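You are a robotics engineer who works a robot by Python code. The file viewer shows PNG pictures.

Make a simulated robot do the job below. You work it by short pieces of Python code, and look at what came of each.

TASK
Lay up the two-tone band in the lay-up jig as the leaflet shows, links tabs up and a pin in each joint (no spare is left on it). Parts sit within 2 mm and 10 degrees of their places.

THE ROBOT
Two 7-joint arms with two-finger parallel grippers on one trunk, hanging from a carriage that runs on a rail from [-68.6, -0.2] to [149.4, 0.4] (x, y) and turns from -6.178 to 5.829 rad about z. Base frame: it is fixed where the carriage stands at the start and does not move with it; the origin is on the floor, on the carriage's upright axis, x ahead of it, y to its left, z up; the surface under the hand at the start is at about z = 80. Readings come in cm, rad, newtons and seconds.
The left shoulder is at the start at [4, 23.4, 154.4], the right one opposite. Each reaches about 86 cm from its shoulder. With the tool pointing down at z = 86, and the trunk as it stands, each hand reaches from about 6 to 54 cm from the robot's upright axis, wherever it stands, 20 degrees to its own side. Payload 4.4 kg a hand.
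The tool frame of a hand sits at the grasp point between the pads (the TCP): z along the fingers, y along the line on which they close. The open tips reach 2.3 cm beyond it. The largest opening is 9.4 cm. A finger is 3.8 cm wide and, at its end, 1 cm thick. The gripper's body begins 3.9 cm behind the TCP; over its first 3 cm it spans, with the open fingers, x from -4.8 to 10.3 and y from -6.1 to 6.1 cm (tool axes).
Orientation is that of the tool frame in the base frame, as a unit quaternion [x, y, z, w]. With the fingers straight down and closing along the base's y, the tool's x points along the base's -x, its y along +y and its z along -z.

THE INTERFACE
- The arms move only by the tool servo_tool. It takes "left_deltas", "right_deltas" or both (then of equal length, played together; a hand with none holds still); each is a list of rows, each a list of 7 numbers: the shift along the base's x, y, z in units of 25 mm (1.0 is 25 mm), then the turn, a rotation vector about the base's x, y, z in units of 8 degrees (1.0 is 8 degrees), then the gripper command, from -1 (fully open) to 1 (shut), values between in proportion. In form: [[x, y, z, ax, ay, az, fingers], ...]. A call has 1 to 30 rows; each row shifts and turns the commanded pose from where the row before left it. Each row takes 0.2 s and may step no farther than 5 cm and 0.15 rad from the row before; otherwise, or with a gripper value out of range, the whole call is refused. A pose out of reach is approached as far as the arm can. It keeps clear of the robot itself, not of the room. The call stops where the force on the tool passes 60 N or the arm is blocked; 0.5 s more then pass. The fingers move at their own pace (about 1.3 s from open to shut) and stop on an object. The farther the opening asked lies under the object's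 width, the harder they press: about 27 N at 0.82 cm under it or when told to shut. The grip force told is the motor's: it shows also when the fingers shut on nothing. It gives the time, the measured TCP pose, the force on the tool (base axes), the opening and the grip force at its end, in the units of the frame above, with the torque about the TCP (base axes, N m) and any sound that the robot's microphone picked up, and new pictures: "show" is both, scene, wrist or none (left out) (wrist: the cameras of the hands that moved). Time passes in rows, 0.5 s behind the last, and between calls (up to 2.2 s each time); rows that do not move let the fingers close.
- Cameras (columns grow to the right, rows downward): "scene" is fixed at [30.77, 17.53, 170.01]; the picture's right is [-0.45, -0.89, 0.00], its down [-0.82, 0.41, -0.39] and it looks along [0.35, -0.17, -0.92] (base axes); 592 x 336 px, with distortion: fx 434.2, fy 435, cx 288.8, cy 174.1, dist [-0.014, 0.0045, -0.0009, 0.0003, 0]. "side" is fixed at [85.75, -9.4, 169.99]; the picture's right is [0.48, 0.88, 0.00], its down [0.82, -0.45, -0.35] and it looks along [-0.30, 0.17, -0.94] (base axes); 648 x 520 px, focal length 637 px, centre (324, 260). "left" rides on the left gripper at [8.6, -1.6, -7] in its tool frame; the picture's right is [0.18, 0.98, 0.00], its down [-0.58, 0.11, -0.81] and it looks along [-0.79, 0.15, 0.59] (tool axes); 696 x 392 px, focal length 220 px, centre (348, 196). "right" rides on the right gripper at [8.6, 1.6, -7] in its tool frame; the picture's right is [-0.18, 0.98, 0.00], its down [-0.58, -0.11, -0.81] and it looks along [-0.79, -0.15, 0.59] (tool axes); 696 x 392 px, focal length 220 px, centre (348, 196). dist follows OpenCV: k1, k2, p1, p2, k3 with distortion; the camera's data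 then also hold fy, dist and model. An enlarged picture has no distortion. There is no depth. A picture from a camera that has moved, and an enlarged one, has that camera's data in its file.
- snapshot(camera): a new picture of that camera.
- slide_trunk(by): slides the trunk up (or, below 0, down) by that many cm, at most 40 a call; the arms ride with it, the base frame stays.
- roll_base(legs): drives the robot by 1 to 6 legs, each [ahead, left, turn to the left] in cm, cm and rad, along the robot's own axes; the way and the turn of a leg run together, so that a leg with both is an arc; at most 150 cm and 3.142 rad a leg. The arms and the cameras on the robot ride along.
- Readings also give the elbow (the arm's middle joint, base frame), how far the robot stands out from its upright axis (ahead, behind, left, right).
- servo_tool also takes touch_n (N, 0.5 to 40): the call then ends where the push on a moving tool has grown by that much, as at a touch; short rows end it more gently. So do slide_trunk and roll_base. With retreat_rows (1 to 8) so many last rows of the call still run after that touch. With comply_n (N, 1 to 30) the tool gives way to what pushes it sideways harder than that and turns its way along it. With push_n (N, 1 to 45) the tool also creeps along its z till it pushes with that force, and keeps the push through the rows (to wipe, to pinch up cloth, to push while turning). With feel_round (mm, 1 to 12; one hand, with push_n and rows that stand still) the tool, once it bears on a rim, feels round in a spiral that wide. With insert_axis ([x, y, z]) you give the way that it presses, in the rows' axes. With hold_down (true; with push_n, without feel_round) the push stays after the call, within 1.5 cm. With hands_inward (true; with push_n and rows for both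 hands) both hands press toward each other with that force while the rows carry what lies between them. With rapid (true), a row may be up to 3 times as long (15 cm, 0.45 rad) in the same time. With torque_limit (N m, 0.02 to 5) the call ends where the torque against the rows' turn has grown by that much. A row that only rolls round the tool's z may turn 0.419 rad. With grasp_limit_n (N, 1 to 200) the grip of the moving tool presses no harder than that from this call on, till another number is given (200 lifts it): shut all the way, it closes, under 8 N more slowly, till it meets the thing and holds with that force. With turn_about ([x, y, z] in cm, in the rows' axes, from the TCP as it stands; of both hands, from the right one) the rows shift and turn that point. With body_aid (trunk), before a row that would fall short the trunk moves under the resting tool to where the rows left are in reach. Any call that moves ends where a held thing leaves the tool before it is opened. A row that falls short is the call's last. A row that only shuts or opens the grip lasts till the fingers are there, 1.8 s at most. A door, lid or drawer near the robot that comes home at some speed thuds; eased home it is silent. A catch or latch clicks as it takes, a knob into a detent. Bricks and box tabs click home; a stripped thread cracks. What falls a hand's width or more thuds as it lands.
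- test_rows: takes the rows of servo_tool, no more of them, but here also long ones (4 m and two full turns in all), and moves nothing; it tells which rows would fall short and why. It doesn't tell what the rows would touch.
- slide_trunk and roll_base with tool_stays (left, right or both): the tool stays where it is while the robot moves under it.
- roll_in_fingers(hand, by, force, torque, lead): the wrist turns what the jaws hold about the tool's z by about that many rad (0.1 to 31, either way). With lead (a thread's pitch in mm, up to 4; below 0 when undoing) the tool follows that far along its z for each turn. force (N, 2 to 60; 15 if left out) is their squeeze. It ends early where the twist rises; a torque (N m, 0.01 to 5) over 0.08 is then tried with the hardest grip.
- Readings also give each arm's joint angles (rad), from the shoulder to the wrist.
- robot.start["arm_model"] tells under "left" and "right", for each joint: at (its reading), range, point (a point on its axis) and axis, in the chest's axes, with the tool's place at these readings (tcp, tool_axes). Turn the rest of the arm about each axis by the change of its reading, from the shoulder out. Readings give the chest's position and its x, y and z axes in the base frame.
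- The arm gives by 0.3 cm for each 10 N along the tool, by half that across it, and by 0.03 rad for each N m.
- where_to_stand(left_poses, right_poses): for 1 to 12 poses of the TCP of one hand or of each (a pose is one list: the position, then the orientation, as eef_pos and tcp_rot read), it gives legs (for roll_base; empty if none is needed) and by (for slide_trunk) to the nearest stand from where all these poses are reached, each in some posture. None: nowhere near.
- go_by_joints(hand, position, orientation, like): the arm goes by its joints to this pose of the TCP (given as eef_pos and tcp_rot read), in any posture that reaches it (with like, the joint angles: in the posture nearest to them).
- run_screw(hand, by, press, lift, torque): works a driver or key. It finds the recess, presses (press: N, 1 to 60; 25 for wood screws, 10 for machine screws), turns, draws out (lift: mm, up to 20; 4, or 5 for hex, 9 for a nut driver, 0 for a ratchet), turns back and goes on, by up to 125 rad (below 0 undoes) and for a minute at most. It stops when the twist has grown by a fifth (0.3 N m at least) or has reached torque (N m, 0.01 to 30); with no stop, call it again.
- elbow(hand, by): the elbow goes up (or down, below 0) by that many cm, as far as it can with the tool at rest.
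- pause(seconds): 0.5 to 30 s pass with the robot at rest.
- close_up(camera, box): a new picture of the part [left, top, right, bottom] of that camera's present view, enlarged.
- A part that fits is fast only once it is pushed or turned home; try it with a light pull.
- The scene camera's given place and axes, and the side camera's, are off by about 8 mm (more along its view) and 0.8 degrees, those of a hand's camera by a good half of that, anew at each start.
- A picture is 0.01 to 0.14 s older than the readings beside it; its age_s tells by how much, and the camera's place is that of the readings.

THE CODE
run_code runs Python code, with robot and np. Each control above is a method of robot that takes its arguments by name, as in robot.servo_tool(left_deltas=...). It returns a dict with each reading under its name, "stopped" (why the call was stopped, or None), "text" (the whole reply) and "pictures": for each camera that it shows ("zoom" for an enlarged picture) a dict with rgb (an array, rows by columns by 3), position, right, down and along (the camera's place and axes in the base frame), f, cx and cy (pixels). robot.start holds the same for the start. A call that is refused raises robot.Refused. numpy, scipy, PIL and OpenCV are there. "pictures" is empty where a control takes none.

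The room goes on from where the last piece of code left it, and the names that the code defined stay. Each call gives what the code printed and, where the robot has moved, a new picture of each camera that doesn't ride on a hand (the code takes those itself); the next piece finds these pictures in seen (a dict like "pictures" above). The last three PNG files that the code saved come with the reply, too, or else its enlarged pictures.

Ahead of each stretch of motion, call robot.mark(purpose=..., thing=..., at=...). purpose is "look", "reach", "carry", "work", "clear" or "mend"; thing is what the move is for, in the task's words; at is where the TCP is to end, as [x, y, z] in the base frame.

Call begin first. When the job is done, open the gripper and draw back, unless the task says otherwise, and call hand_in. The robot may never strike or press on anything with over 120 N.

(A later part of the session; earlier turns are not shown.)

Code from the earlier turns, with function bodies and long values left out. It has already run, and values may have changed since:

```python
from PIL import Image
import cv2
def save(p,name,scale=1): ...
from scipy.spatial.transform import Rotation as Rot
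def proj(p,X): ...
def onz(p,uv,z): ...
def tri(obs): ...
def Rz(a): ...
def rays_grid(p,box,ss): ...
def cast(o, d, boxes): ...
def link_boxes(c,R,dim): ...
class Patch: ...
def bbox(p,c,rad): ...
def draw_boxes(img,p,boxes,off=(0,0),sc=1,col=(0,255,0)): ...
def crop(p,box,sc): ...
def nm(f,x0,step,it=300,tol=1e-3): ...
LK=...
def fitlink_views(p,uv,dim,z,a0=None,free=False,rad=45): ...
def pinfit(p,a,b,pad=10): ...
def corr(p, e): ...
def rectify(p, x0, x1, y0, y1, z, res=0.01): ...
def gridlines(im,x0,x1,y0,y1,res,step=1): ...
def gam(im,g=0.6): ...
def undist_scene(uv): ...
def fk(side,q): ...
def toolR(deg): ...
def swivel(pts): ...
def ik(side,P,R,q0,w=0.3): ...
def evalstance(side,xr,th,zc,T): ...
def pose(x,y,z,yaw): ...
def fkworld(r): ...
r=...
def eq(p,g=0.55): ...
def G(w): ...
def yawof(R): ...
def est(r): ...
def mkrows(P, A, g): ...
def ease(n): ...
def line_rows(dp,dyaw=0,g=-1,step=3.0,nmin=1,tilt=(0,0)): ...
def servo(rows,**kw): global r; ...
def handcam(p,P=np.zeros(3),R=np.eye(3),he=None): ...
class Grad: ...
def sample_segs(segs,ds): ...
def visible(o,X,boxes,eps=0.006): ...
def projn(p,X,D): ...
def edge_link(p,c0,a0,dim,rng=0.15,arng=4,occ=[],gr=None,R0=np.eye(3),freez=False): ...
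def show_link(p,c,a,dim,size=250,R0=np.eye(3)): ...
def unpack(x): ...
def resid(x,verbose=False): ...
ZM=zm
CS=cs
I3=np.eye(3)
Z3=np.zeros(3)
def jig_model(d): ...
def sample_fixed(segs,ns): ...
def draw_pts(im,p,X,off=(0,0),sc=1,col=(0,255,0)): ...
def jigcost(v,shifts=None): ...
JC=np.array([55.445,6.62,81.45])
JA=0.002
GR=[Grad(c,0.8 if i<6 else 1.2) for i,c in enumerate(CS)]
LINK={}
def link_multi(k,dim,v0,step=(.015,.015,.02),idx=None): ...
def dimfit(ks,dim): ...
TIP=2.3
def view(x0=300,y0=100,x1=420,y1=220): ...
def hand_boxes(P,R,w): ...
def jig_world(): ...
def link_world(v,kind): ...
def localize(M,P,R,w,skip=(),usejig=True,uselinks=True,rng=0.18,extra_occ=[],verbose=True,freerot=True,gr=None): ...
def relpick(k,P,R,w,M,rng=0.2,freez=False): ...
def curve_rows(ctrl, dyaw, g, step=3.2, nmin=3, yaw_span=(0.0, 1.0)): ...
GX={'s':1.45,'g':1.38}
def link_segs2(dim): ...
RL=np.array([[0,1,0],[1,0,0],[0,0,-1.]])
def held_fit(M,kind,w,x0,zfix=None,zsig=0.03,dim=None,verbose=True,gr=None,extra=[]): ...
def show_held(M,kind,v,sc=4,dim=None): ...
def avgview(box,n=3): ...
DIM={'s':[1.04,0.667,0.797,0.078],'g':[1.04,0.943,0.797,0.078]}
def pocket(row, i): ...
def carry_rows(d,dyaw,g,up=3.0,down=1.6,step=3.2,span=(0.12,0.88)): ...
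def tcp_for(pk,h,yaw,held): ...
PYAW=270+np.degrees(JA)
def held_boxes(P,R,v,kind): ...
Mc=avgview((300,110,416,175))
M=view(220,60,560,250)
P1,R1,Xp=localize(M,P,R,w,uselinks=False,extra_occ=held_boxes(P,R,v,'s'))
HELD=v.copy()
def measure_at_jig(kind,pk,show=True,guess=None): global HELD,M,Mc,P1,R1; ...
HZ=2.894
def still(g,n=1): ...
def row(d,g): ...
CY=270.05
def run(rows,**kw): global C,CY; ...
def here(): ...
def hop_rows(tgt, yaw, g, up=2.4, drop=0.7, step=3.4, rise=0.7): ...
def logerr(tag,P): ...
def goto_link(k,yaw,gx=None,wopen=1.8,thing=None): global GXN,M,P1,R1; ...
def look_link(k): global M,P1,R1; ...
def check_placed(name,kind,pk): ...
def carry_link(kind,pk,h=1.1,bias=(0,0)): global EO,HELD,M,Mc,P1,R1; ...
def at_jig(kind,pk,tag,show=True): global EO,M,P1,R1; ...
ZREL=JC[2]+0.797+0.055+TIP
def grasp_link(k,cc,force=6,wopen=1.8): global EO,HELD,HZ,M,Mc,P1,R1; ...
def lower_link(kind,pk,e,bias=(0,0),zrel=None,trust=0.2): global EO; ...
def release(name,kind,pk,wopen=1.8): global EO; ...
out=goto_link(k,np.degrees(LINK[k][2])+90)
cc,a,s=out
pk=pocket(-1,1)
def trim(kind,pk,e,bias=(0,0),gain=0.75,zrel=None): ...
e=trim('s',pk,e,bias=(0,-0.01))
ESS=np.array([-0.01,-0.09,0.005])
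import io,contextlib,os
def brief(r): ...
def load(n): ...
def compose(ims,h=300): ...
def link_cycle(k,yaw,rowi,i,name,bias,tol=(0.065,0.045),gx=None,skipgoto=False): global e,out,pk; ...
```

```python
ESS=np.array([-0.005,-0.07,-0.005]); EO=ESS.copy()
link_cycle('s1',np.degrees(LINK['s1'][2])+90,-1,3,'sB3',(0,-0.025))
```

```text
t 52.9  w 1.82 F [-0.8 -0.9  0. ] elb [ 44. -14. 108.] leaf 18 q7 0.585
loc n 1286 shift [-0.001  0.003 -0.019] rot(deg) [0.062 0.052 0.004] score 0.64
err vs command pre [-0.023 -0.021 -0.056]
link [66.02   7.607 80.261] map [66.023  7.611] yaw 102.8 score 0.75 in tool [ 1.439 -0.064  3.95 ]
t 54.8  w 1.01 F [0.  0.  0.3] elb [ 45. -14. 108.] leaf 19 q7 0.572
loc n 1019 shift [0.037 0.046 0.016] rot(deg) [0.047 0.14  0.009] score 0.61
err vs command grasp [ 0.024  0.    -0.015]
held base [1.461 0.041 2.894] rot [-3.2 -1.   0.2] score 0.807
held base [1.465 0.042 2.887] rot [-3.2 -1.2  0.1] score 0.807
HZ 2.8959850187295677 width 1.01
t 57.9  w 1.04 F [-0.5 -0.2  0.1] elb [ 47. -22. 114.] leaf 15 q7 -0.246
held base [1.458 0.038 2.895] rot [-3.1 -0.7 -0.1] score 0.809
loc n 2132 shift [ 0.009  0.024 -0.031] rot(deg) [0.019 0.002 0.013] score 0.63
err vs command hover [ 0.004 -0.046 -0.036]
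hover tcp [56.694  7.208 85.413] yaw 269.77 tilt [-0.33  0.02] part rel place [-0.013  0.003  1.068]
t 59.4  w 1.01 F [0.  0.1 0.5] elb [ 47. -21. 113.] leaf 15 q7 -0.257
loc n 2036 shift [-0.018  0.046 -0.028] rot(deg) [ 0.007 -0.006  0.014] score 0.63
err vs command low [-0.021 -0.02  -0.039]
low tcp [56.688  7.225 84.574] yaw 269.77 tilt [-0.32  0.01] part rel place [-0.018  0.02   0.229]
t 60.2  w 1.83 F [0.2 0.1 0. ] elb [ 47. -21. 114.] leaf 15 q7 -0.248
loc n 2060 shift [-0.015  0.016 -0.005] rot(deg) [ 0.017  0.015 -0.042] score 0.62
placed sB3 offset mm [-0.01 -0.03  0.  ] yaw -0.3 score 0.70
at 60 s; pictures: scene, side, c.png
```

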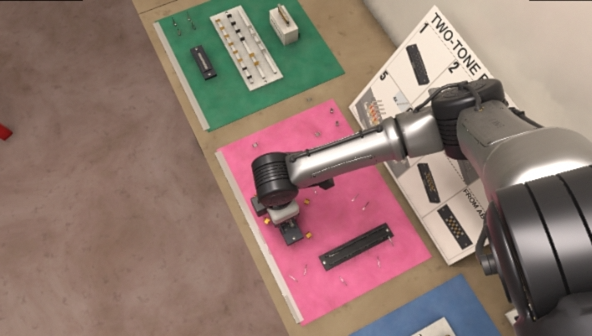

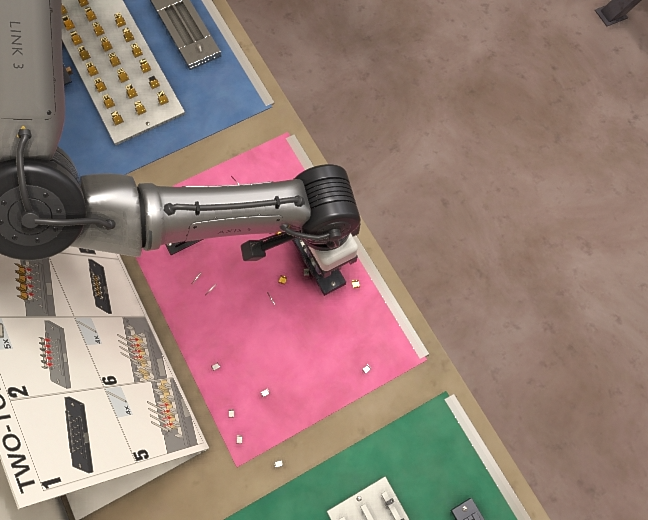

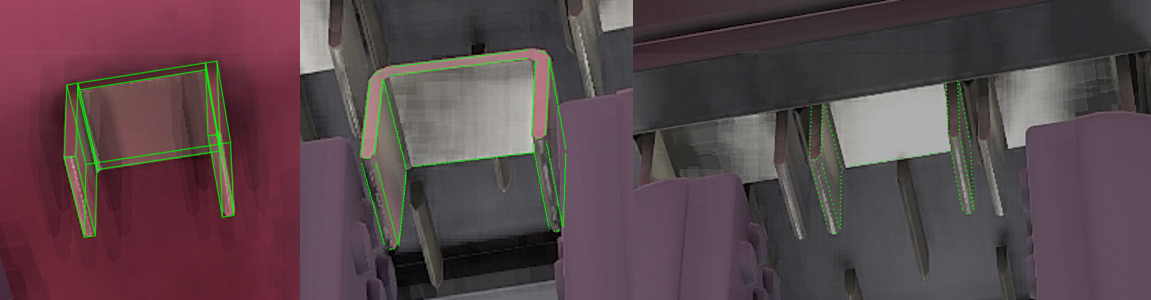

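```python
c0=onz(CS[0],LK['s0'][0],ZM+0.35); c0[2]=ZM
cc,a,s=edge_link(CS[0],c0,np.radians(150),DIM['s'],rng=0.15,arng=10,gr=GR[0]); print(cc,np.degrees(a),s); LINK['s0']=np.array([cc[0],cc[1],a,ZM])
RACK=[(I3,Z3,(41.25,-12.6,80),(44.8,3.85,80.72)),(I3,Z3,(41.85,-11.45,80),(42.35,2.7,81.5)),(I3,Z3,(43.7,-11.45,80),(44.2,2.7,81.5))]
def obstacles(skip=()):
    R=Rz(JA); ob=[('jig',(R,JC,(-5.95,-1.87,-1.2),(5.95,1.87,0)))]+[('rail',(R,JC,(-3.6,y,0),(3.6,y+0.57,0.3))) for y in(-1.79,1.22)]+[('rack',b) for b in RACK]
    for k,v in LINK.items():
        if k not in skip: L,W,H,t=DIM[k[0]]; ob.append((k,(Rz(v[2]),v[[0,1,3]],(-L/2,-W/2,0),(L/2,W/2,H))))
    return ob
def hand_pts(w,held=None):
    P=[[x,s*(w/2+y),z] for x in np.linspace(-1.9,1.9,20) for y in np.linspace(0,1.08,5) for s in(-1,1) for z in(TIP,TIP-0.5)]
    if held is not None: P+=[held[:3]+[x,y,0] for x in(-.47,0,.47) for y in(-.52,0,.52)]
    return np.array(P)
def clearance(P,yaw,w,skip=(),held=None):
    X=hand_pts(w,held)@toolR(yaw).T+P; out=[]
    for n,(R,c,lo,hi) in obstacles(skip):
        q=(X-c)@R; d=np.maximum(np.maximum(np.array(lo)-q,q-np.array(hi)),0); out.append((round(float(np.linalg.norm(d,axis=1).min()),2),n))
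    return sorted(out)[:2]
for k,off,gxs in [('g3',90,(1.38,0.6,0.4,0.2)),('g3',270,(1.38,)),('g4',90,(1.38,)),('g2',270,(1.38,1.5,1.6)),('g1',270,(-1.2,-1.35,-1.45)),('g1',90,(1.38,))]:
    yaw=np.degrees(LINK[k][2])+off
    for gx in gxs:
        P=np.r_[LINK[k][:2]-gx*toolR(yaw)[:2,0],ZM+0.797-0.2+TIP]; print(k,round(yaw),gx,[clearance(P,yaw,w,skip=[k]) for w in(1.8,1.5)])
```

```text
[57.091  4.141 80.261] 155.76903823750098 0.8858323138858925
g3 224 1.38 [[(0.0, 's0'), (0.59, 'jig')], [(0.0, 's0'), (0.7, 'jig')]]
g3 224 0.6 [[(0.26, 's0'), (1.12, 'jig')], [(0.31, 's0'), (1.23, 'jig')]]
g3 224 0.4 [[(0.44, 's0'), (1.26, 'jig')], [(0.5, 's0'), (1.37, 'jig')]]
g3 224 0.2 [[(0.63, 's0'), (1.4, 'jig')], [(0.68, 's0'), (1.51, 'jig')]]
g3 404 1.38 [[(2.11, 's0'), (2.48, 'jig')], [(2.15, 's0'), (2.59, 'jig')]]
g4 251 1.38 [[(1.08, 'jig'), (1.87, 'rail')], [(1.03, 'jig'), (1.92, 'rail')]]
g2 302 1.38 [[(0.06, 'jig'), (0.17, 'rail')], [(0.14, 'jig'), (0.24, 'rail')]]
g2 302 1.5 [[(0.16, 'jig'), (0.26, 'rail')], [(0.24, 'jig'), (0.33, 'rail')]]
g2 302 1.6 [[(0.25, 'jig'), (0.34, 'rail')], [(0.33, 'jig'), (0.42, 'rail')]]
g1 282 -1.2 [[(0.22, 'jig'), (0.58, 'rail')], [(0.25, 'jig'), (0.72, 'rail')]]
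g1 282 -1.35 [[(0.37, 'jig'), (0.65, 'rail')], [(0.4, 'jig'), (0.78, 'rail')]]
g1 282 -1.45 [[(0.47, 'jig'), (0.71, 'rail')], [(0.5, 'jig'), (0.83, 'rail')]]
g1 102 1.38 [[(0.4, 'jig'), (0.66, 'rail')], [(0.43, 'jig'), (0.79, 'rail')]]
at 60 s; pictures: none, as the robot has not moved
```

```python
GD=0.19
def occ_tool(P,R):
    bx=jig_world()[1]+[b for k,v in LINK.items() for b in link_world(v,k[0])[1]]
    return [(R.T@Rb,(c-P)@R,lo,hi) for Rb,c,lo,hi in bx]
def recheck_held(kind):
    global Mc
    Mc=avgview((300,110,416,175) if HELD[0]>0.8 else (305,125,421,190),2); v=held_fit(Mc,kind,r['right_width'],HELD,zfix=HZ,zsig=0.015,extra=occ_tool(P1,R1)); save(show_held(Mc,kind,v,3),'b.png'); return v
def goto_link(k,yaw,gx=None,wopen=1.8,up=2.4):
    global P1,R1,M,GXN
    GXN=GX[k[0]] if gx is None else gx
    tgt=np.r_[LINK[k][:2]-GXN*toolR(yaw)[:2,0],LINK[k][3]+0.797+0.9+TIP]
    rows=hop_rows(tgt,yaw,G(wopen),up=up); pathcheck(rows,wopen)
    robot.mark(purpose='reach',thing='steel link' if k[0]=='s' else 'gold link',at=[float(tgt[0]),float(tgt[1]),float(tgt[2]-0.9-GD)])
    run(rows); return look_link(k)
def pathcheck(rows,w,held=None,lim=0.35,first=1,skip=()):
    A=np.vstack([np.zeros(7),rows]); Pp=here()+np.cumsum(A[:,:3],0)*2.5; Y=CY+np.cumsum(A[:,5])*8; worst=(9,'')
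    for t in np.arange(first,len(A)-1+1e-6,0.25):
        p=np.array([np.interp(t,np.arange(len(A)),Pp[:,j]) for j in range(3)]); c=clearance(p,np.interp(t,np.arange(len(A)),Y),w,skip,held)[0]
        if c[0]<worst[0]: worst=(*c,t)
    print('path rows',len(rows),'least clearance',worst); assert worst[0]>=lim
def carry_link(kind,pk,h=1.15,bias=(0,0),rise=0.7):
    global P1,R1,HELD,EO,M,Mc
    tgt=tcp_for(pk+[bias[0],bias[1],0],h,PYAW,HELD)
    rows=hop_rows(tgt,PYAW,1,up=2.9,drop=0.6,rise=rise); pathcheck(rows,1.04,HELD,lim=0.2)
    robot.mark(purpose='carry',thing='steel link' if kind=='s' else 'gold link',at=[float(tgt[0]),float(tgt[1]),84.6])
    run(rows)
    w=r['right_width']; assert 0.97<w<1.1
    Mc=avgview((300,110,416,175) if HELD[0]>0.8 else (305,125,421,190),2); HELD=held_fit(Mc,kind,w,HELD,zfix=HZ,zsig=0.015); save(show_held(Mc,kind,HELD,3),'b.png')
    return at_jig(kind,pk,'hover')
k='g4'; out=goto_link(k,np.degrees(LINK[k][2])+90); im0=load('a.png')[:,-432:]
cc,a,s=out; assert s>0.62 and np.linalg.norm(cc[:2]-LINK[k][:2])<0.1
grasp_link(k,cc); pk=pocket(0,3); e=carry_link('g',pk,bias=(0,0.05),rise=1.5); im1=load('b.png')
compose([im0,im1,load('a.png')],400)
```

```text
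path rows 8 least clearance (0.76, 'sB1', np.float64(1.0))
t 62.3  w 1.83 F [-0.3 -0.6 -1.1] elb [ 48. -16. 112.] leaf 18 q7 -0.091
loc n 2254 shift [0.018 0.043 0.025] rot(deg) [0.096 0.123 0.066] score 0.67
err vs command pre [-0.02  -0.014 -0.   ]
link [62.167  9.772 80.261] map [62.161  9.775] yaw 160.8 score 0.79 in tool [ 1.415 -0.05   4.007]
t 64.2  w 1.01 F [-0.1 -0.1 -0.3] elb [ 48. -16. 111.] leaf 18 q7 -0.099
loc n 2192 shift [-0.009 -0.024 -0.044] rot(deg) [ 0.053  0.088 -0.153] score 0.65
err vs command grasp [-0.021 -0.066 -0.046]
held base [1.319 0.005 2.867] rot [-0.2 -0.8 -0.3] score 0.854
held base [1.335 0.008 2.846] rot [-0.2 -0.9 -0.3] score 0.855
HZ 2.867442133518459 width 1.01
path rows 7 least clearance (0.37, 'sB3', np.float64(7.0))
t 66.0  w 1.01 F [ 0.8 -0.5  0. ] elb [ 48. -21. 113.] leaf 15 q7 -0.248
held base [1.314 0.004 2.868] rot [-0.2 -0.7 -0.3] score 0.797
loc n 2276 shift [-0.013  0.048  0.011] rot(deg) [-0.05  -0.006 -0.013] score 0.60
err vs command hover [-0.018 -0.022  0.006]
hover tcp [57.234  8.041 85.478] yaw 269.66 tilt [ 0.09 -0.13] part rel place [-0.018  0.096  1.163]
at 66 s; pictures: scene, side, c.png
```

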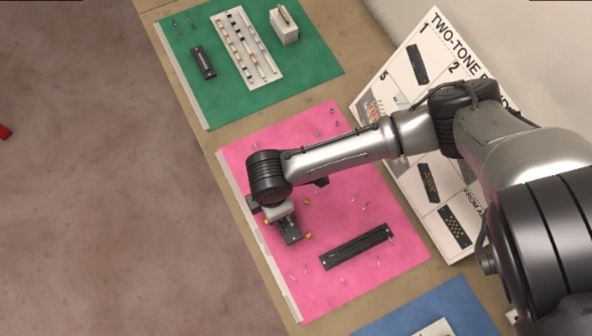

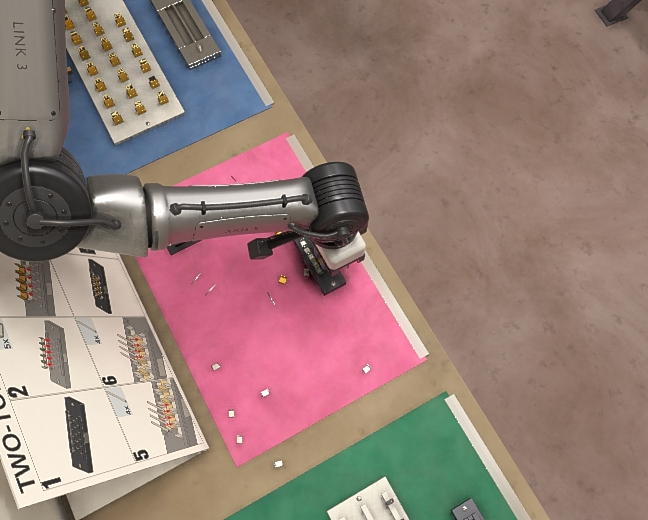

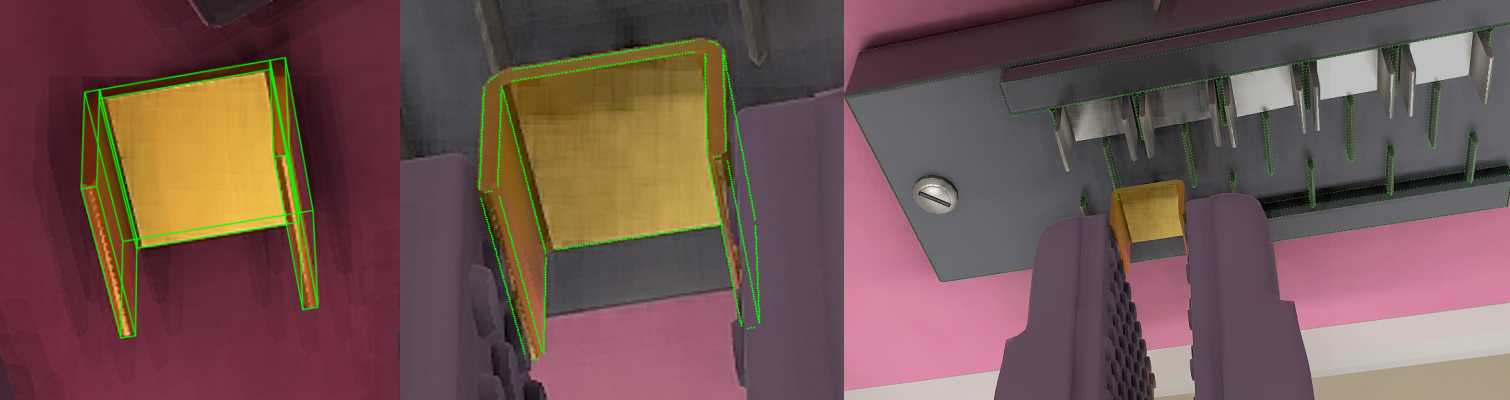

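```python
ESS=np.array([-0.005,-0.05,-0.015])
def seat_gold(pk,e,yb=0.008):
    e=lower_link('g',pk,e,bias=(0,0.025),zrel=JC[2]+HZ+0.39,trust=0.3)
    for t in range(3):
        ok=abs(e[0])<0.06 and abs(e[1]-yb)<0.025
        if ok and P1[2]<ZREL+0.035: break
        d=np.array([-e[0]*0.6,(yb-e[1])*0.85,0]); dz=ZREL-P1[2]
        if abs(e[1]-yb)<0.06: run([row(d,1),row([0,0,0],1),row([0,0,dz*0.6],1),row([0,0,dz*0.4],1)]+still(1,1))
        else: run([row(d,1)]+still(1,2))
        e=at_jig('g',pk,'trim')
    v=recheck_held('g'); print('held change',v[:3]-HELD[:3],np.degrees(v[3:]-HELD[3:]))
    return e
e=seat_gold(pk,e); compose([load('b.png'),load('a.png')],400)
```

```text
t 67.4  w 1.01 F [0.1 0.2 0.2] elb [ 47. -21. 113.] leaf 15 q7 -0.257
loc n 2232 shift [ 0.024  0.034 -0.018] rot(deg) [ 0.022 -0.043  0.017] score 0.62
err vs command low [ 0.015 -0.008 -0.027]
low tcp [57.277  8.003 84.689] yaw 269.69 tilt [0.04 0.02] part rel place [0.023 0.066 0.371]
t 68.5  w 1.01 F [0.  0.6 0.6] elb [ 47. -21. 113.] leaf 15 q7 -0.257
loc n 2234 shift [-0.034 -0.036  0.085] rot(deg) [ 0.002 -0.001  0.   ] score 0.61
err vs command trim [-0.018 -0.044  0.058]
trim tcp [57.229  7.917 84.687] yaw 269.68 tilt [ 0.08 -0.08] part rel place [-0.023 -0.025  0.371]
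t 69.6  w 1.01 F [0.2 0.2 0.8] elb [ 48. -20. 113.] leaf 15 q7 -0.258
loc n 2222 shift [-0.009 -0.067  0.042] rot(deg) [-0.067 -0.012 -0.001] score 0.61
err vs command trim [-0.027 -0.111  0.1  ]
trim tcp [57.234  7.878 84.644] yaw 269.67 tilt [ 0.09 -0.15] part rel place [-0.017 -0.067  0.33 ]
t 70.3  w 1.01 F [-0.1  0.  -0.1] elb [ 47. -20. 113.] leaf 15 q7 -0.258
loc n 2227 shift [ 0.027  0.051 -0.057] rot(deg) [ 0.011 -0.009  0.001] score 0.62
err vs command trim [-0.    -0.06   0.043]
trim tcp [57.272  7.993 84.587] yaw 269.68 tilt [ 0.09 -0.07] part rel place [0.02  0.052 0.27 ]
held base [1.321 0.007 2.865] rot [-0.3 -1.1 -0.1] score 0.809
held change [ 0.007  0.004 -0.003] [-0.066 -0.323  0.221]
at 70 s; pictures: scene, side, c.png
```

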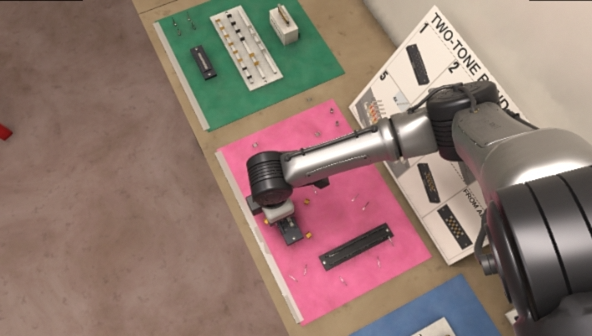

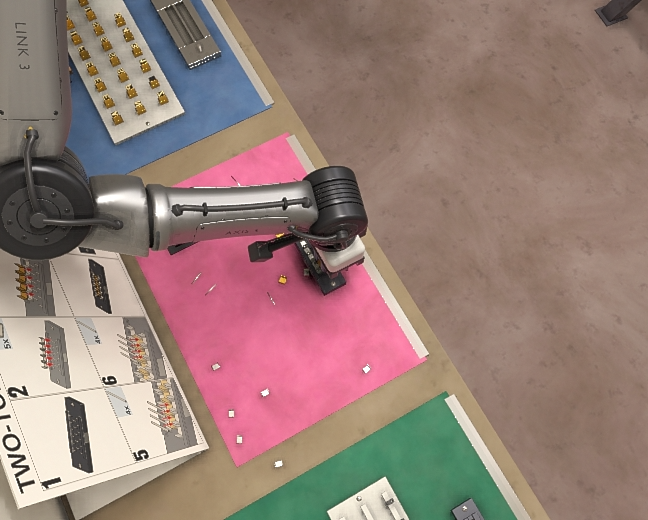

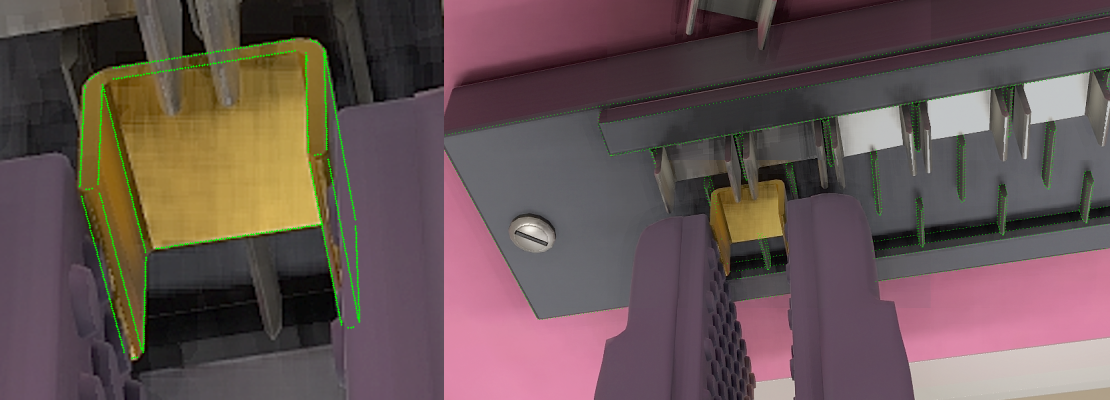

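```python
def release(name,kind,pk,wopen=1.8,pre=None):
    global EO
    robot.mark(purpose='clear',thing='steel link' if kind=='s' else 'gold link',at=[float(x) for x in here()+[0,0,0.7]])
    run(([row(pre,1)] if pre is not None else [])+still(G(wopen),1)); o=check_placed(name,kind,pk); EO=ESS.copy(); return o
print(release('gP3','g',pk,pre=[-0.005,-0.028,0]))
```

```text
t 71.2  w 1.78 F [ 0.4 -0.1  0.3] elb [ 48. -21. 113.] leaf 15 q7 -0.262
loc n 2271 shift [0.01  0.026 0.003] rot(deg) [ 0.068 -0.036  0.03 ] score 0.61
placed gP3 offset mm [-0.17  0.24  0.  ] yaw 0.3 score 0.76
(array([-0.017,  0.024,  0.   ]), np.float64(0.7627426188788162))
at 71 s; pictures: scene, side, b.png
```

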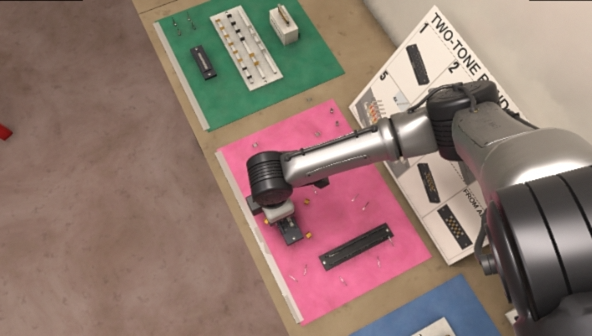

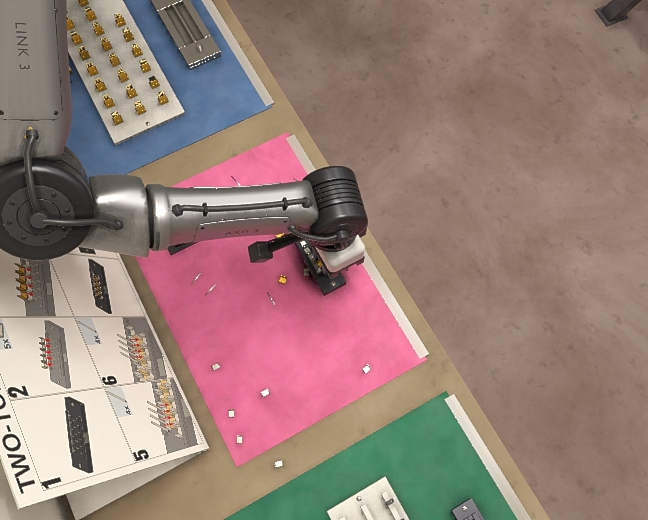

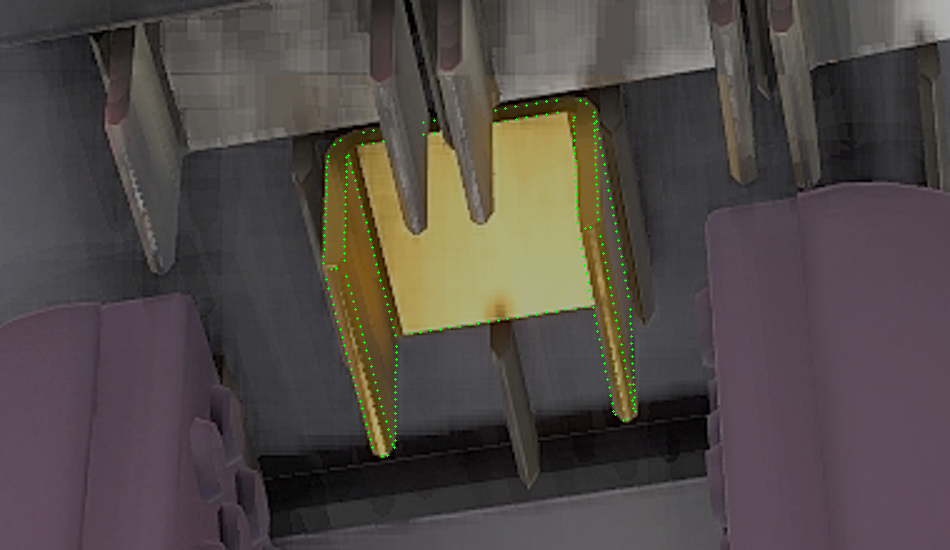

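```python
GD=0.18
def seat_gold(pk,e,yb=0.005):
    e=lower_link('g',pk,e,bias=(0,0.015),zrel=JC[2]+HZ+0.37,trust=0.4)
    for t in range(3):
        if abs(e[0])<0.07 and abs(e[1]-yb)<0.038 and P1[2]<ZREL+0.04: break
        d=np.array([-e[0]*0.4,(yb-e[1])*0.55,0]); dz=min(0,ZREL-P1[2])
        if abs(e[1]-yb)<0.065: run([row(d+[0,0,dz*0.2],1),row([0,0,dz*0.5],1),row([0,0,dz*0.3],1)]+still(1,2))
        else: run([row(d,1)]+still(1,2))
        e=at_jig('g',pk,'trim')
    v=recheck_held('g'); print('held change',v[:3]-HELD[:3],np.degrees(v[3:]-HELD[3:]))
    return e,v
k='g2'; out=goto_link(k,np.degrees(LINK[k][2])+270,gx=1.6,wopen=1.6); im0=load('a.png')[:,-432:]
cc,a,s=out; assert s>0.62 and np.linalg.norm(cc[:2]-LINK[k][:2])<0.1
grasp_link(k,cc,wopen=1.6); pk=pocket(0,2); e=carry_link('g',pk,bias=(0,0.04),rise=2.1); im1=load('b.png')
assert max(abs(e[0]),abs(e[1]))<0.2 and np.abs(np.degrees(HELD[3:])).max()<6
e,v=seat_gold(pk,e); compose([im0,im1,load('b.png')],350)
```

```text
path rows 8 least clearance (0.43, 'rail', np.float64(8.0))
t 73.6  w 1.79 F [ 0.  -0.1 -0.9] elb [ 51. -18. 114.] leaf 18 q7 -0.646
loc n 4267 shift [ 0.038 -0.021  0.025] rot(deg) [ 0.022 -0.028  0.052] score 0.60
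err vs command pre [-0.005 -0.052 -0.009]
link [56.347 10.026 80.261] map [56.339 10.032] yaw 31.9 score 0.80 in tool [ 1.614 -0.013  4.   ]
t 76.6  w 1.03 F [-0.1 -0.2  0. ] elb [ 50. -18. 114.] leaf 18 q7 -0.656
loc n 3975 shift [-0.061  0.024  0.025] rot(deg) [ 0.025 -0.028  0.061] score 0.59
err vs command grasp [-0.066 -0.027  0.013]
held base [ 1.641 -0.016  2.939] rot [ 1.6 -0.7 -0.1] score 0.865
held base [ 1.631 -0.018  2.951] rot [ 1.6 -0.7 -0.1] score 0.865
HZ 2.938651637377955 width 1.03
path rows 8 least clearance (0.36, 'sB2', np.float64(8.0))
t 78.6  w 1.03 F [ 0.  -0.4  0.1] elb [ 47. -21. 114.] leaf 15 q7 -0.22
held base [ 1.641 -0.016  2.937] rot [ 1.5 -0.3  0.1] score 0.795
loc n 2213 shift [-0.04   0.06   0.032] rot(deg) [ 0.006  0.015 -0.003] score 0.60
err vs command hover [-0.045  0.01   0.017]
hover tcp [55.986  8.362 85.571] yaw 269.84 tilt [-0.18 -0.16] part rel place [-0.057  0.091  1.188]
t 80.0  w 1.03 F [0.3 1.3 3.6] elb [ 47. -21. 113.] leaf 15 q7 -0.23
loc n 2142 shift [ 0.058 -0.032  0.163] rot(deg) [ 0.026 -0.082 -0.047] score 0.60
err vs command low [ 0.037 -0.058  0.161]
low tcp [56.101  8.254 84.922] yaw 269.95 tilt [-0.16 -0.22] part rel place [ 0.062 -0.02   0.541]
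t 81.5  w 1.04 F [0.5 1.4 3.2] elb [ 47. -21. 113.] leaf 15 q7 -0.232
loc n 2159 shift [ 0.052  0.079 -0.002] rot(deg) [ 0.002 -0.001  0.   ] score 0.60
err vs command trim [0.089 0.021 0.159]
trim tcp [56.128  8.346 84.6  ] yaw 270.00 tilt [-0.08 -0.24] part rel place [0.095 0.072 0.22 ]
t 82.3  w 1.03 F [0.8 2.5 2.7] elb [ 47. -21. 113.] leaf 15 q7 -0.232
loc n 2174 shift [-0.035 -0.007  0.011] rot(deg) [-0.025 -0.079  0.034] score 0.59
err vs command trim [0.054 0.014 0.169]
trim tcp [56.055  8.303 84.61 ] yaw 270.03 tilt [-0.08 -0.19] part rel place [0.022 0.031 0.229]
held base [ 1.54  -0.057  2.934] rot [ 2.9  0.7 -0.9] score 0.647
held change [-0.101 -0.042 -0.003] [ 1.394  1.028 -0.917]
at 83 s; pictures: scene, side, c.png
```

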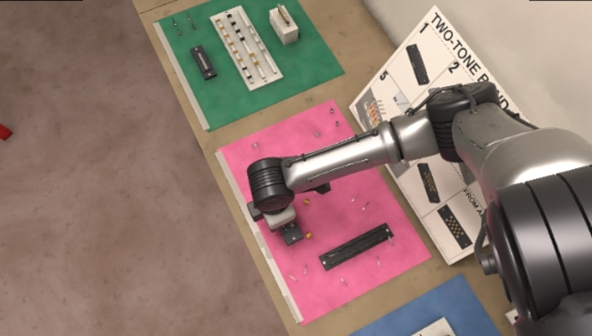

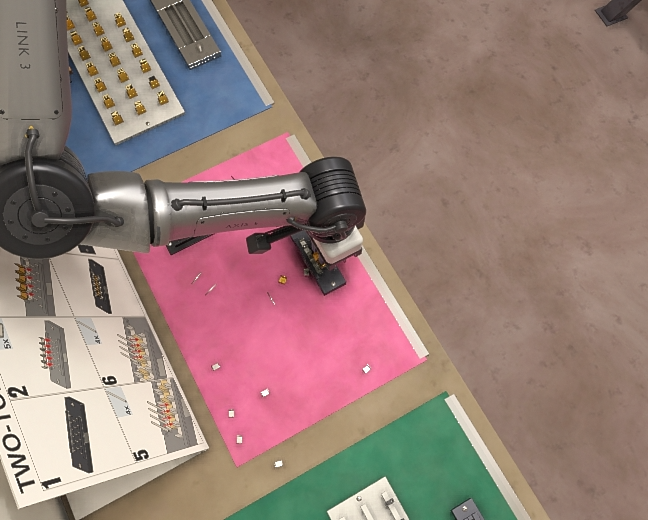

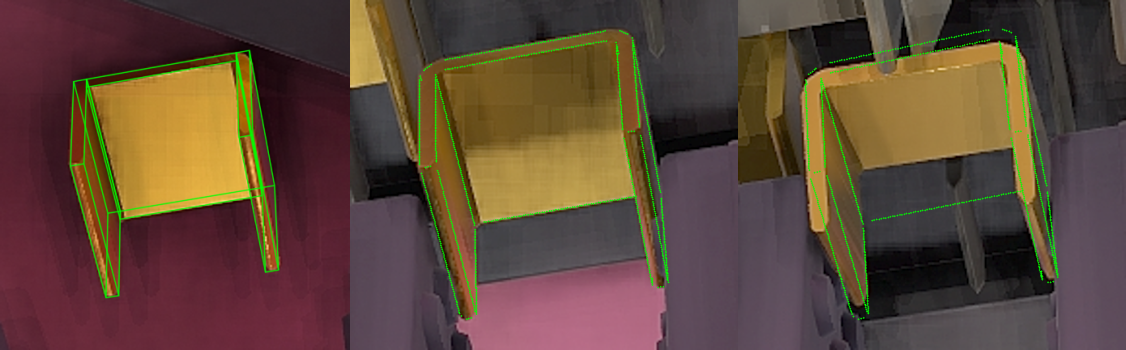

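```python
Mc=avgview((295,100,411,165),3); save(gam(Mc['rgb'],0.65),'a.png',2)
best=[]
for ang in(-35,-25,-15,15,25,35):
    v0=HELD.copy(); Rr=Rot.from_rotvec([0,np.radians(ang),0]); piv=np.array([1.45,0,2.22]); v0[:3]=piv+Rr.apply(HELD[:3]-piv); v0[4]=np.radians(ang)
    c=handcam(Mc); gr=Grad(Mc,0.9,0.012); dim=DIM['g']; Pl,Dl,Wl=sample_segs(link_segs2(dim),0.02)
    p,R=v0[:3],Rot.from_rotvec(v0[3:]).as_matrix()@RL; vis=visible(c['position'],Pl@R.T+p,link_boxes(p,R,dim))
    def f(v):
        R=Rot.from_rotvec(v[3:]).as_matrix()@RL; uv,n,_=projn(c,Pl[vis]@R.T+v[:3],Dl[vis]@R.T); return -gr.score(uv,n)@Wl[vis]/Wl[vis].sum()
    for t in range(8):
        s=v0+np.random.randn(6)*[.08,.02,.06,.02,.05,.02]; best.append(nm(f,s,[.03,.02,.03,.03,.05,.03],500))
best.sort(key=lambda b:b[1])
for v,s in best[:4]: print(v[:3],np.degrees(v[3:]),s)
save(show_held(Mc,'g',best[0][0],3),'b.png')
```

```text
[ 1.849 -0.004  2.702] [-0.202 26.218 -0.193] -0.8143211825608762
[ 1.839 -0.006  2.715] [-0.227 26.184 -0.164] -0.8141347118634972
[1.901 0.007 2.634] [-0.691 26.328  0.452] -0.80907481169066
[ 1.887 -0.04   2.643] [ 1.45  26.025  3.836] -0.7683348993606384
at 83 s; pictures: a.png, b.png
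```

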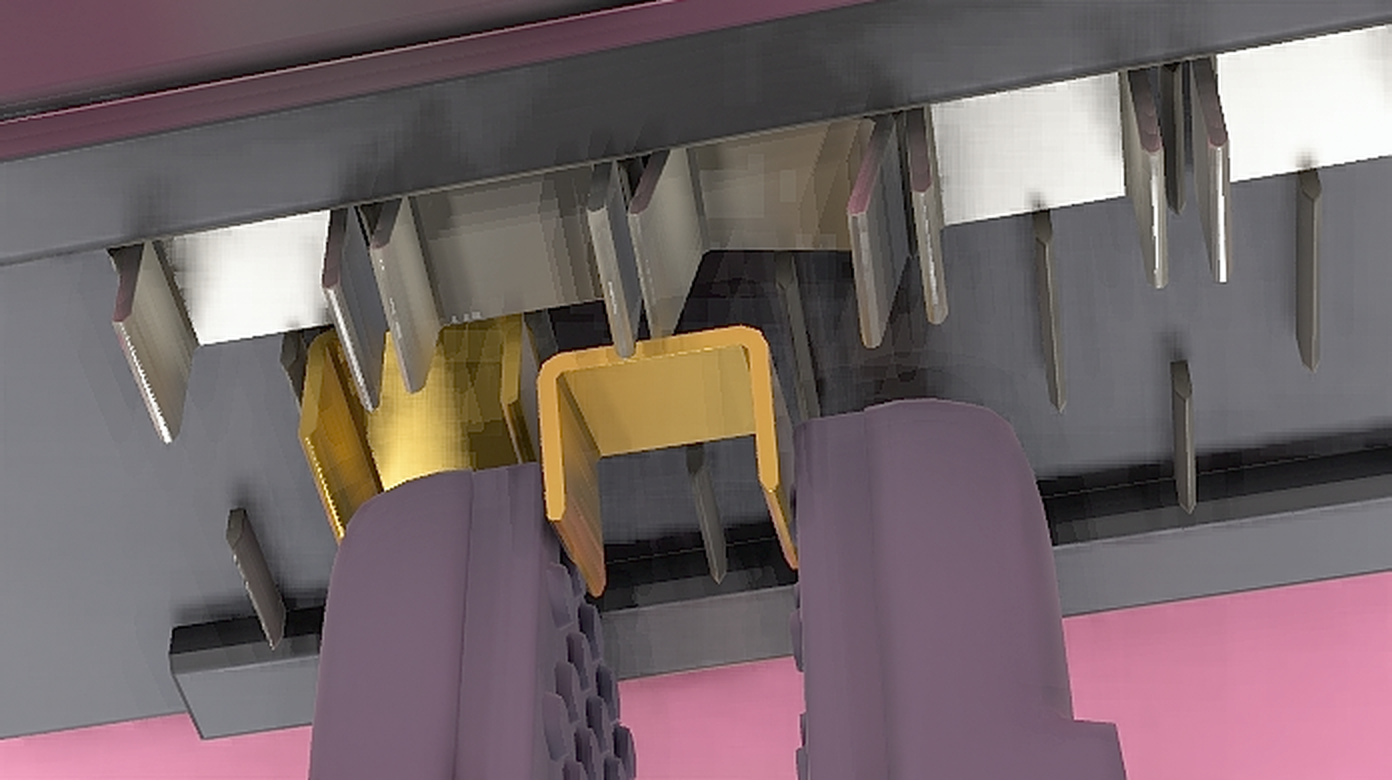

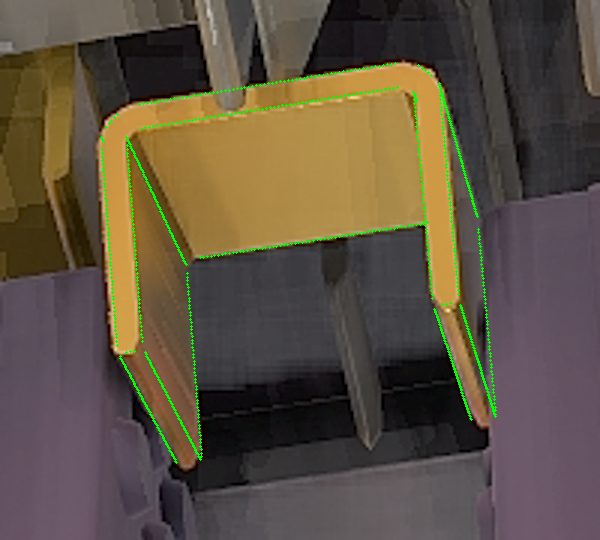

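```python
HELD=best[0][0].copy()
robot.mark(purpose='mend',thing='gold link',at=[56.1,8.5,85.8])
EO=ESS.copy()
run([row([0,0.03,0.25],1),row([0,0.05,0.45],1),row([0,0.1,0.6],1)])
P,R=est(r); M=view(200,60,560,200); P1,R1,Xp=localize(M,here(),R,r['right_width'],uselinks=False,rng=0.15,extra_occ=held_boxes(P,R,HELD,'g')); logerr('up',P1)
def survey(M,P,R,w,names,extra=[],draw=True):
    c=handcam(M,P,R); gr=Grad(M,1.0,0.015); im=gam(M['rgb'],0.7)
    for n in names:
        occ=hand_boxes(P,R,w)+jig_world()[1]+[b for k,v in LINK.items() if k!=n for b in link_world(v,k[0])[1]]+list(extra)
        pk_=pocket({'B':-1,'P':0,'F':1}[n[1]],int(n[2]))
        cc,a,s=edge_link(c,pk_,JA,DIM[n[0]],rng=0.09,occ=occ,gr=gr); print(n,((cc-pk_)*10).round(2)[:2],'yaw %.1f'%np.degrees(a-JA),'score %.2f'%s)
        LINK[n]=np.array([cc[0],cc[1],a,cc[2]]); (X,_,_),bx=link_world(LINK[n],n[0]); draw_pts(im,c,X[visible(c['position'],X,occ+bx)])
    return im
im=survey(M,P1,R1,r['right_width'],['sB0','sB1','sB2','sB3','sB4'],held_boxes(P1,R1,HELD,'g'))
save(im[130:600,520:1320],'a.png',1.8)
```

```text
t 84.0  w 1.03 F [-0.1  0.2 -0.2] elb [ 47. -21. 114.] leaf 15 q7 -0.229
loc n 2389 shift [ 0.001 -0.051  0.1  ] rot(deg) [-0.038  0.059 -0.056] score 0.58
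err vs command up [-0.004 -0.101  0.085]
sB0 [-0.23  0.33] yaw 0.4 score 0.72
sB1 [-0.23  0.13] yaw 0.2 score 0.75
sB2 [0.82 0.37] yaw -1.5 score 0.52
sB3 [-0.21 -0.02] yaw -0.3 score 0.76
sB4 [ 0.25 -0.02] yaw -0.6 score 0.78
at 84 s; pictures: scene, side, a.png
```

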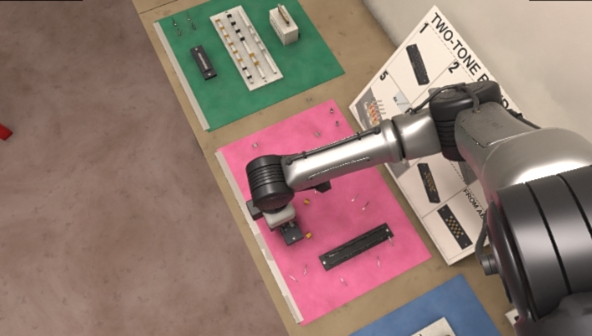

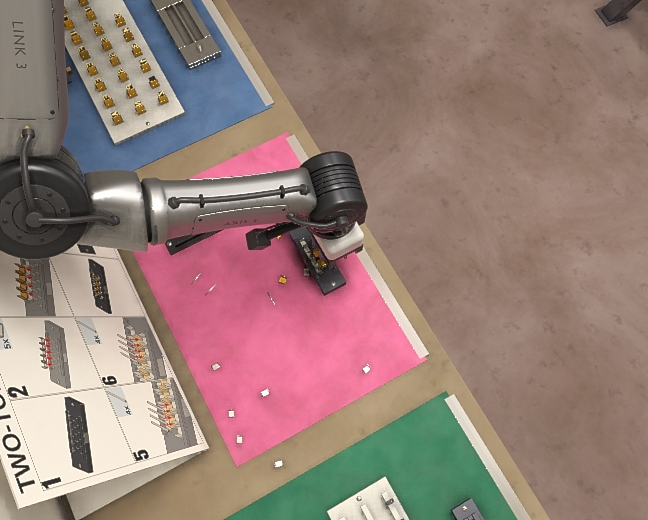

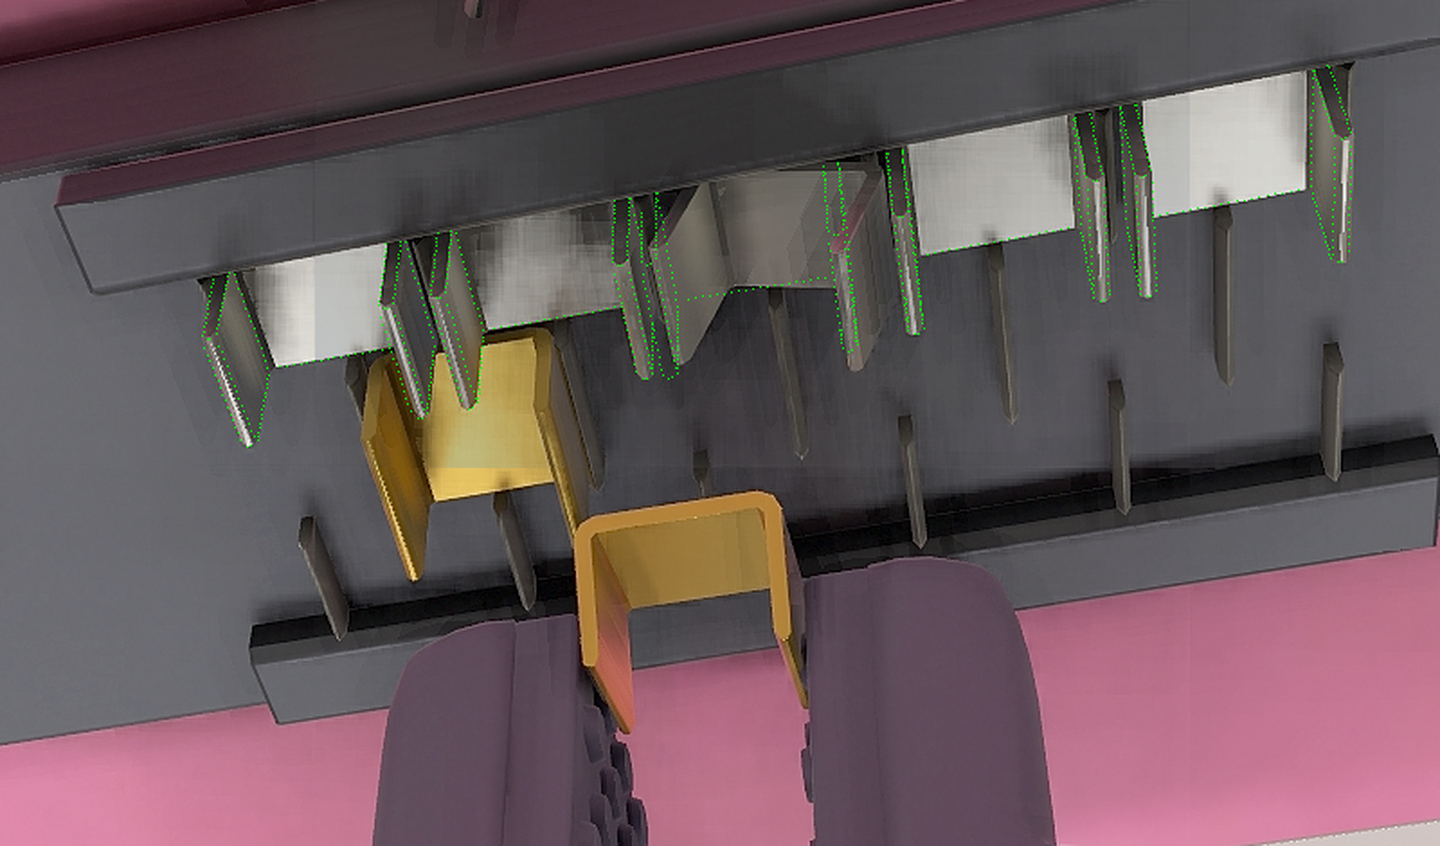

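```python
def fit6(c,kind,p0,rv0,occ,ntry=12,sp=(.06,.03,.05,.04,.08,.04),gr=None):
    gr=gr or Grad(c,0.9,0.012); dim=DIM[kind]; Pl,Dl,Wl=sample_segs(link_segs2(dim),0.02); outs=[]; v0=np.r_[p0,rv0]
    for rnd in range(2):
        R=Rot.from_rotvec(v0[3:]).as_matrix(); vis=visible(c['position'],Pl@R.T+v0[:3],link_boxes(v0[:3],R,dim)+occ)
        def f(v):
            R=Rot.from_rotvec(v[3:]).as_matrix(); uv,n,_=projn(c,Pl[vis]@R.T+v[:3],Dl[vis]@R.T); return -gr.score(uv,n)@Wl[vis]/Wl[vis].sum()
        outs=sorted([nm(f,v0+np.random.randn(6)*np.array(sp)*(1 if rnd==0 else .3)*(t>0),[.03,.02,.03,.03,.05,.03],500) for t in range(ntry)],key=lambda o:o[1]); v0=outs[0][0]
    return outs
Mc=avgview((315,80,431,145),3); c=handcam(Mc,P1,R1); pk2=pocket(-1,2)
occ=jig_world()[1]+[b for k,v in LINK.items() if k!='sB2' for b in link_world(v,k[0])[1]]
outs=fit6(c,'s',pk2+[-0.08,0,0.12],[0,np.radians(14),0],occ)
for v,s in outs[:3]: print(v[:3]-pk2,np.degrees(v[3:]),s)
v=outs[0][0]; R=Rot.from_rotvec(v[3:]).as_matrix()
for sx in(-1,1):
    for sy in(-1,1): print(sx,sy,'bottom',v[:3]+R@[sx*.52,sy*.333,0]-pk2,'top',v[:3]+R@[sx*.48,sy*.333,0.797]-pk2)
uv=proj(c,pk2+[0,0,0.4])[0]; im,off=crop(Mc,[uv[0]-130,uv[1]-90,uv[0]+130,uv[1]+90],4); im=gam(im,0.6); im2=im.copy()
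Pl,_,_=sample_segs(link_segs2(DIM['s']),0.015); X=Pl@R.T+v[:3]
for u in (proj(c,X[visible(c['position'],X,occ+link_boxes(v[:3],R,DIM['s']))])-off)*4: cv2.circle(im2,(int(u[0]),int(u[1])),1,(0,255,0),-1)
compose([im,im2],540)
```

```text
[-0.218 -0.107  0.312] [ 0.662 18.811 -0.022] -0.7857110803781385
[-0.218 -0.103  0.305] [ 0.66  18.814 -0.039] -0.7855467470353019
[-0.217 -0.094  0.291] [ 1.151 18.93   0.318] -0.785464669002209
-1 -1 bottom [-0.711 -0.441  0.476] top [-0.416 -0.45   1.217]
-1 1 bottom [-0.71   0.225  0.483] top [-0.415  0.216  1.225]
1 -1 bottom [ 0.273 -0.439  0.141] top [ 0.493 -0.448  0.908]
1 1 bottom [0.275 0.227 0.148] top [0.494 0.218 0.915]
at 84 s; pictures: c.png
```

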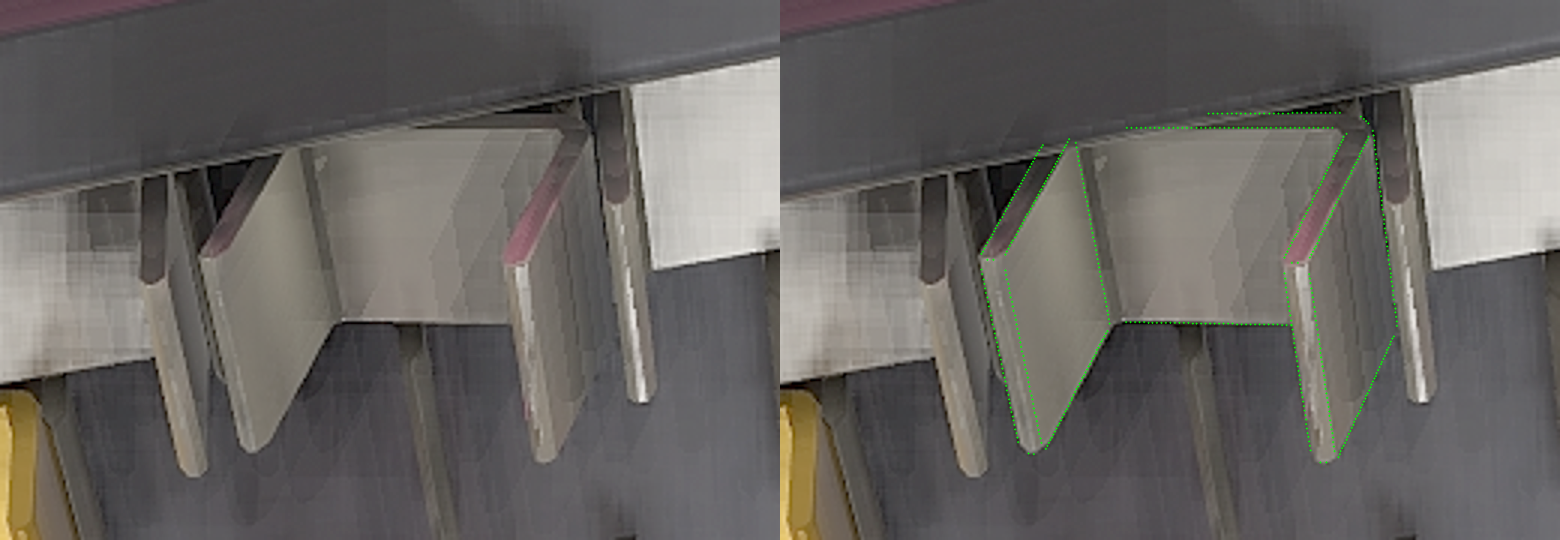

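```python
TILT2=v.copy()
tgt=np.array([56.05,12.6,ZM+2.91+0.08]); robot.mark(purpose='mend',thing='gold link',at=[float(x) for x in tgt])
d=tgt-here(); rows=curve_rows([[0,d[1]*0.6,0.1],[d[0],d[1],0.1],[d[0],d[1],d[2]+0.5]],0,1,step=2.2,nmin=4)+[row([0,0,-0.35],1),row([0,0,-0.15],1)]
pathcheck(rows,1.04,HELD+[0,0,0.2,0,0,0],lim=0.25)
run(rows+still(1,1)+still(G(1.8),1))
LINK['g2']=np.array([56.05,10.85,0,ZM]); P,R=est(r)
M=view(200,40,560,200); P1,R1,Xp=localize(M,here(),R,1.8,uselinks=False,rng=0.12); logerr('down',P1)
c,cc,a,s=relpick('g2',P1,R1,1.8,M,rng=0.35); print(cc,np.degrees(a),s); LINK['g2']=np.array([cc[0],cc[1],a,ZM])
compose([show_link(c,cc,a,DIM['g'],400),gam(M['rgb'],0.7)],400)
```

```text
path rows 6 least clearance (0.63, 'gP3', np.float64(1.0))
t 86.0  w 1.81 F [-0.1 -0.3 -0. ] elb [ 47. -17. 111.] leaf 18 q7 -0.239
loc n 1569 shift [-0.075 -0.003  0.108] rot(deg) [ 0.018  0.042 -0.119] score 0.58
err vs command down [-0.08  -0.053  0.093]
[55.959 10.668 80.261] 0.27558651143513047 0.7188104455851073
at 86 s; pictures: scene, side, c.png
```

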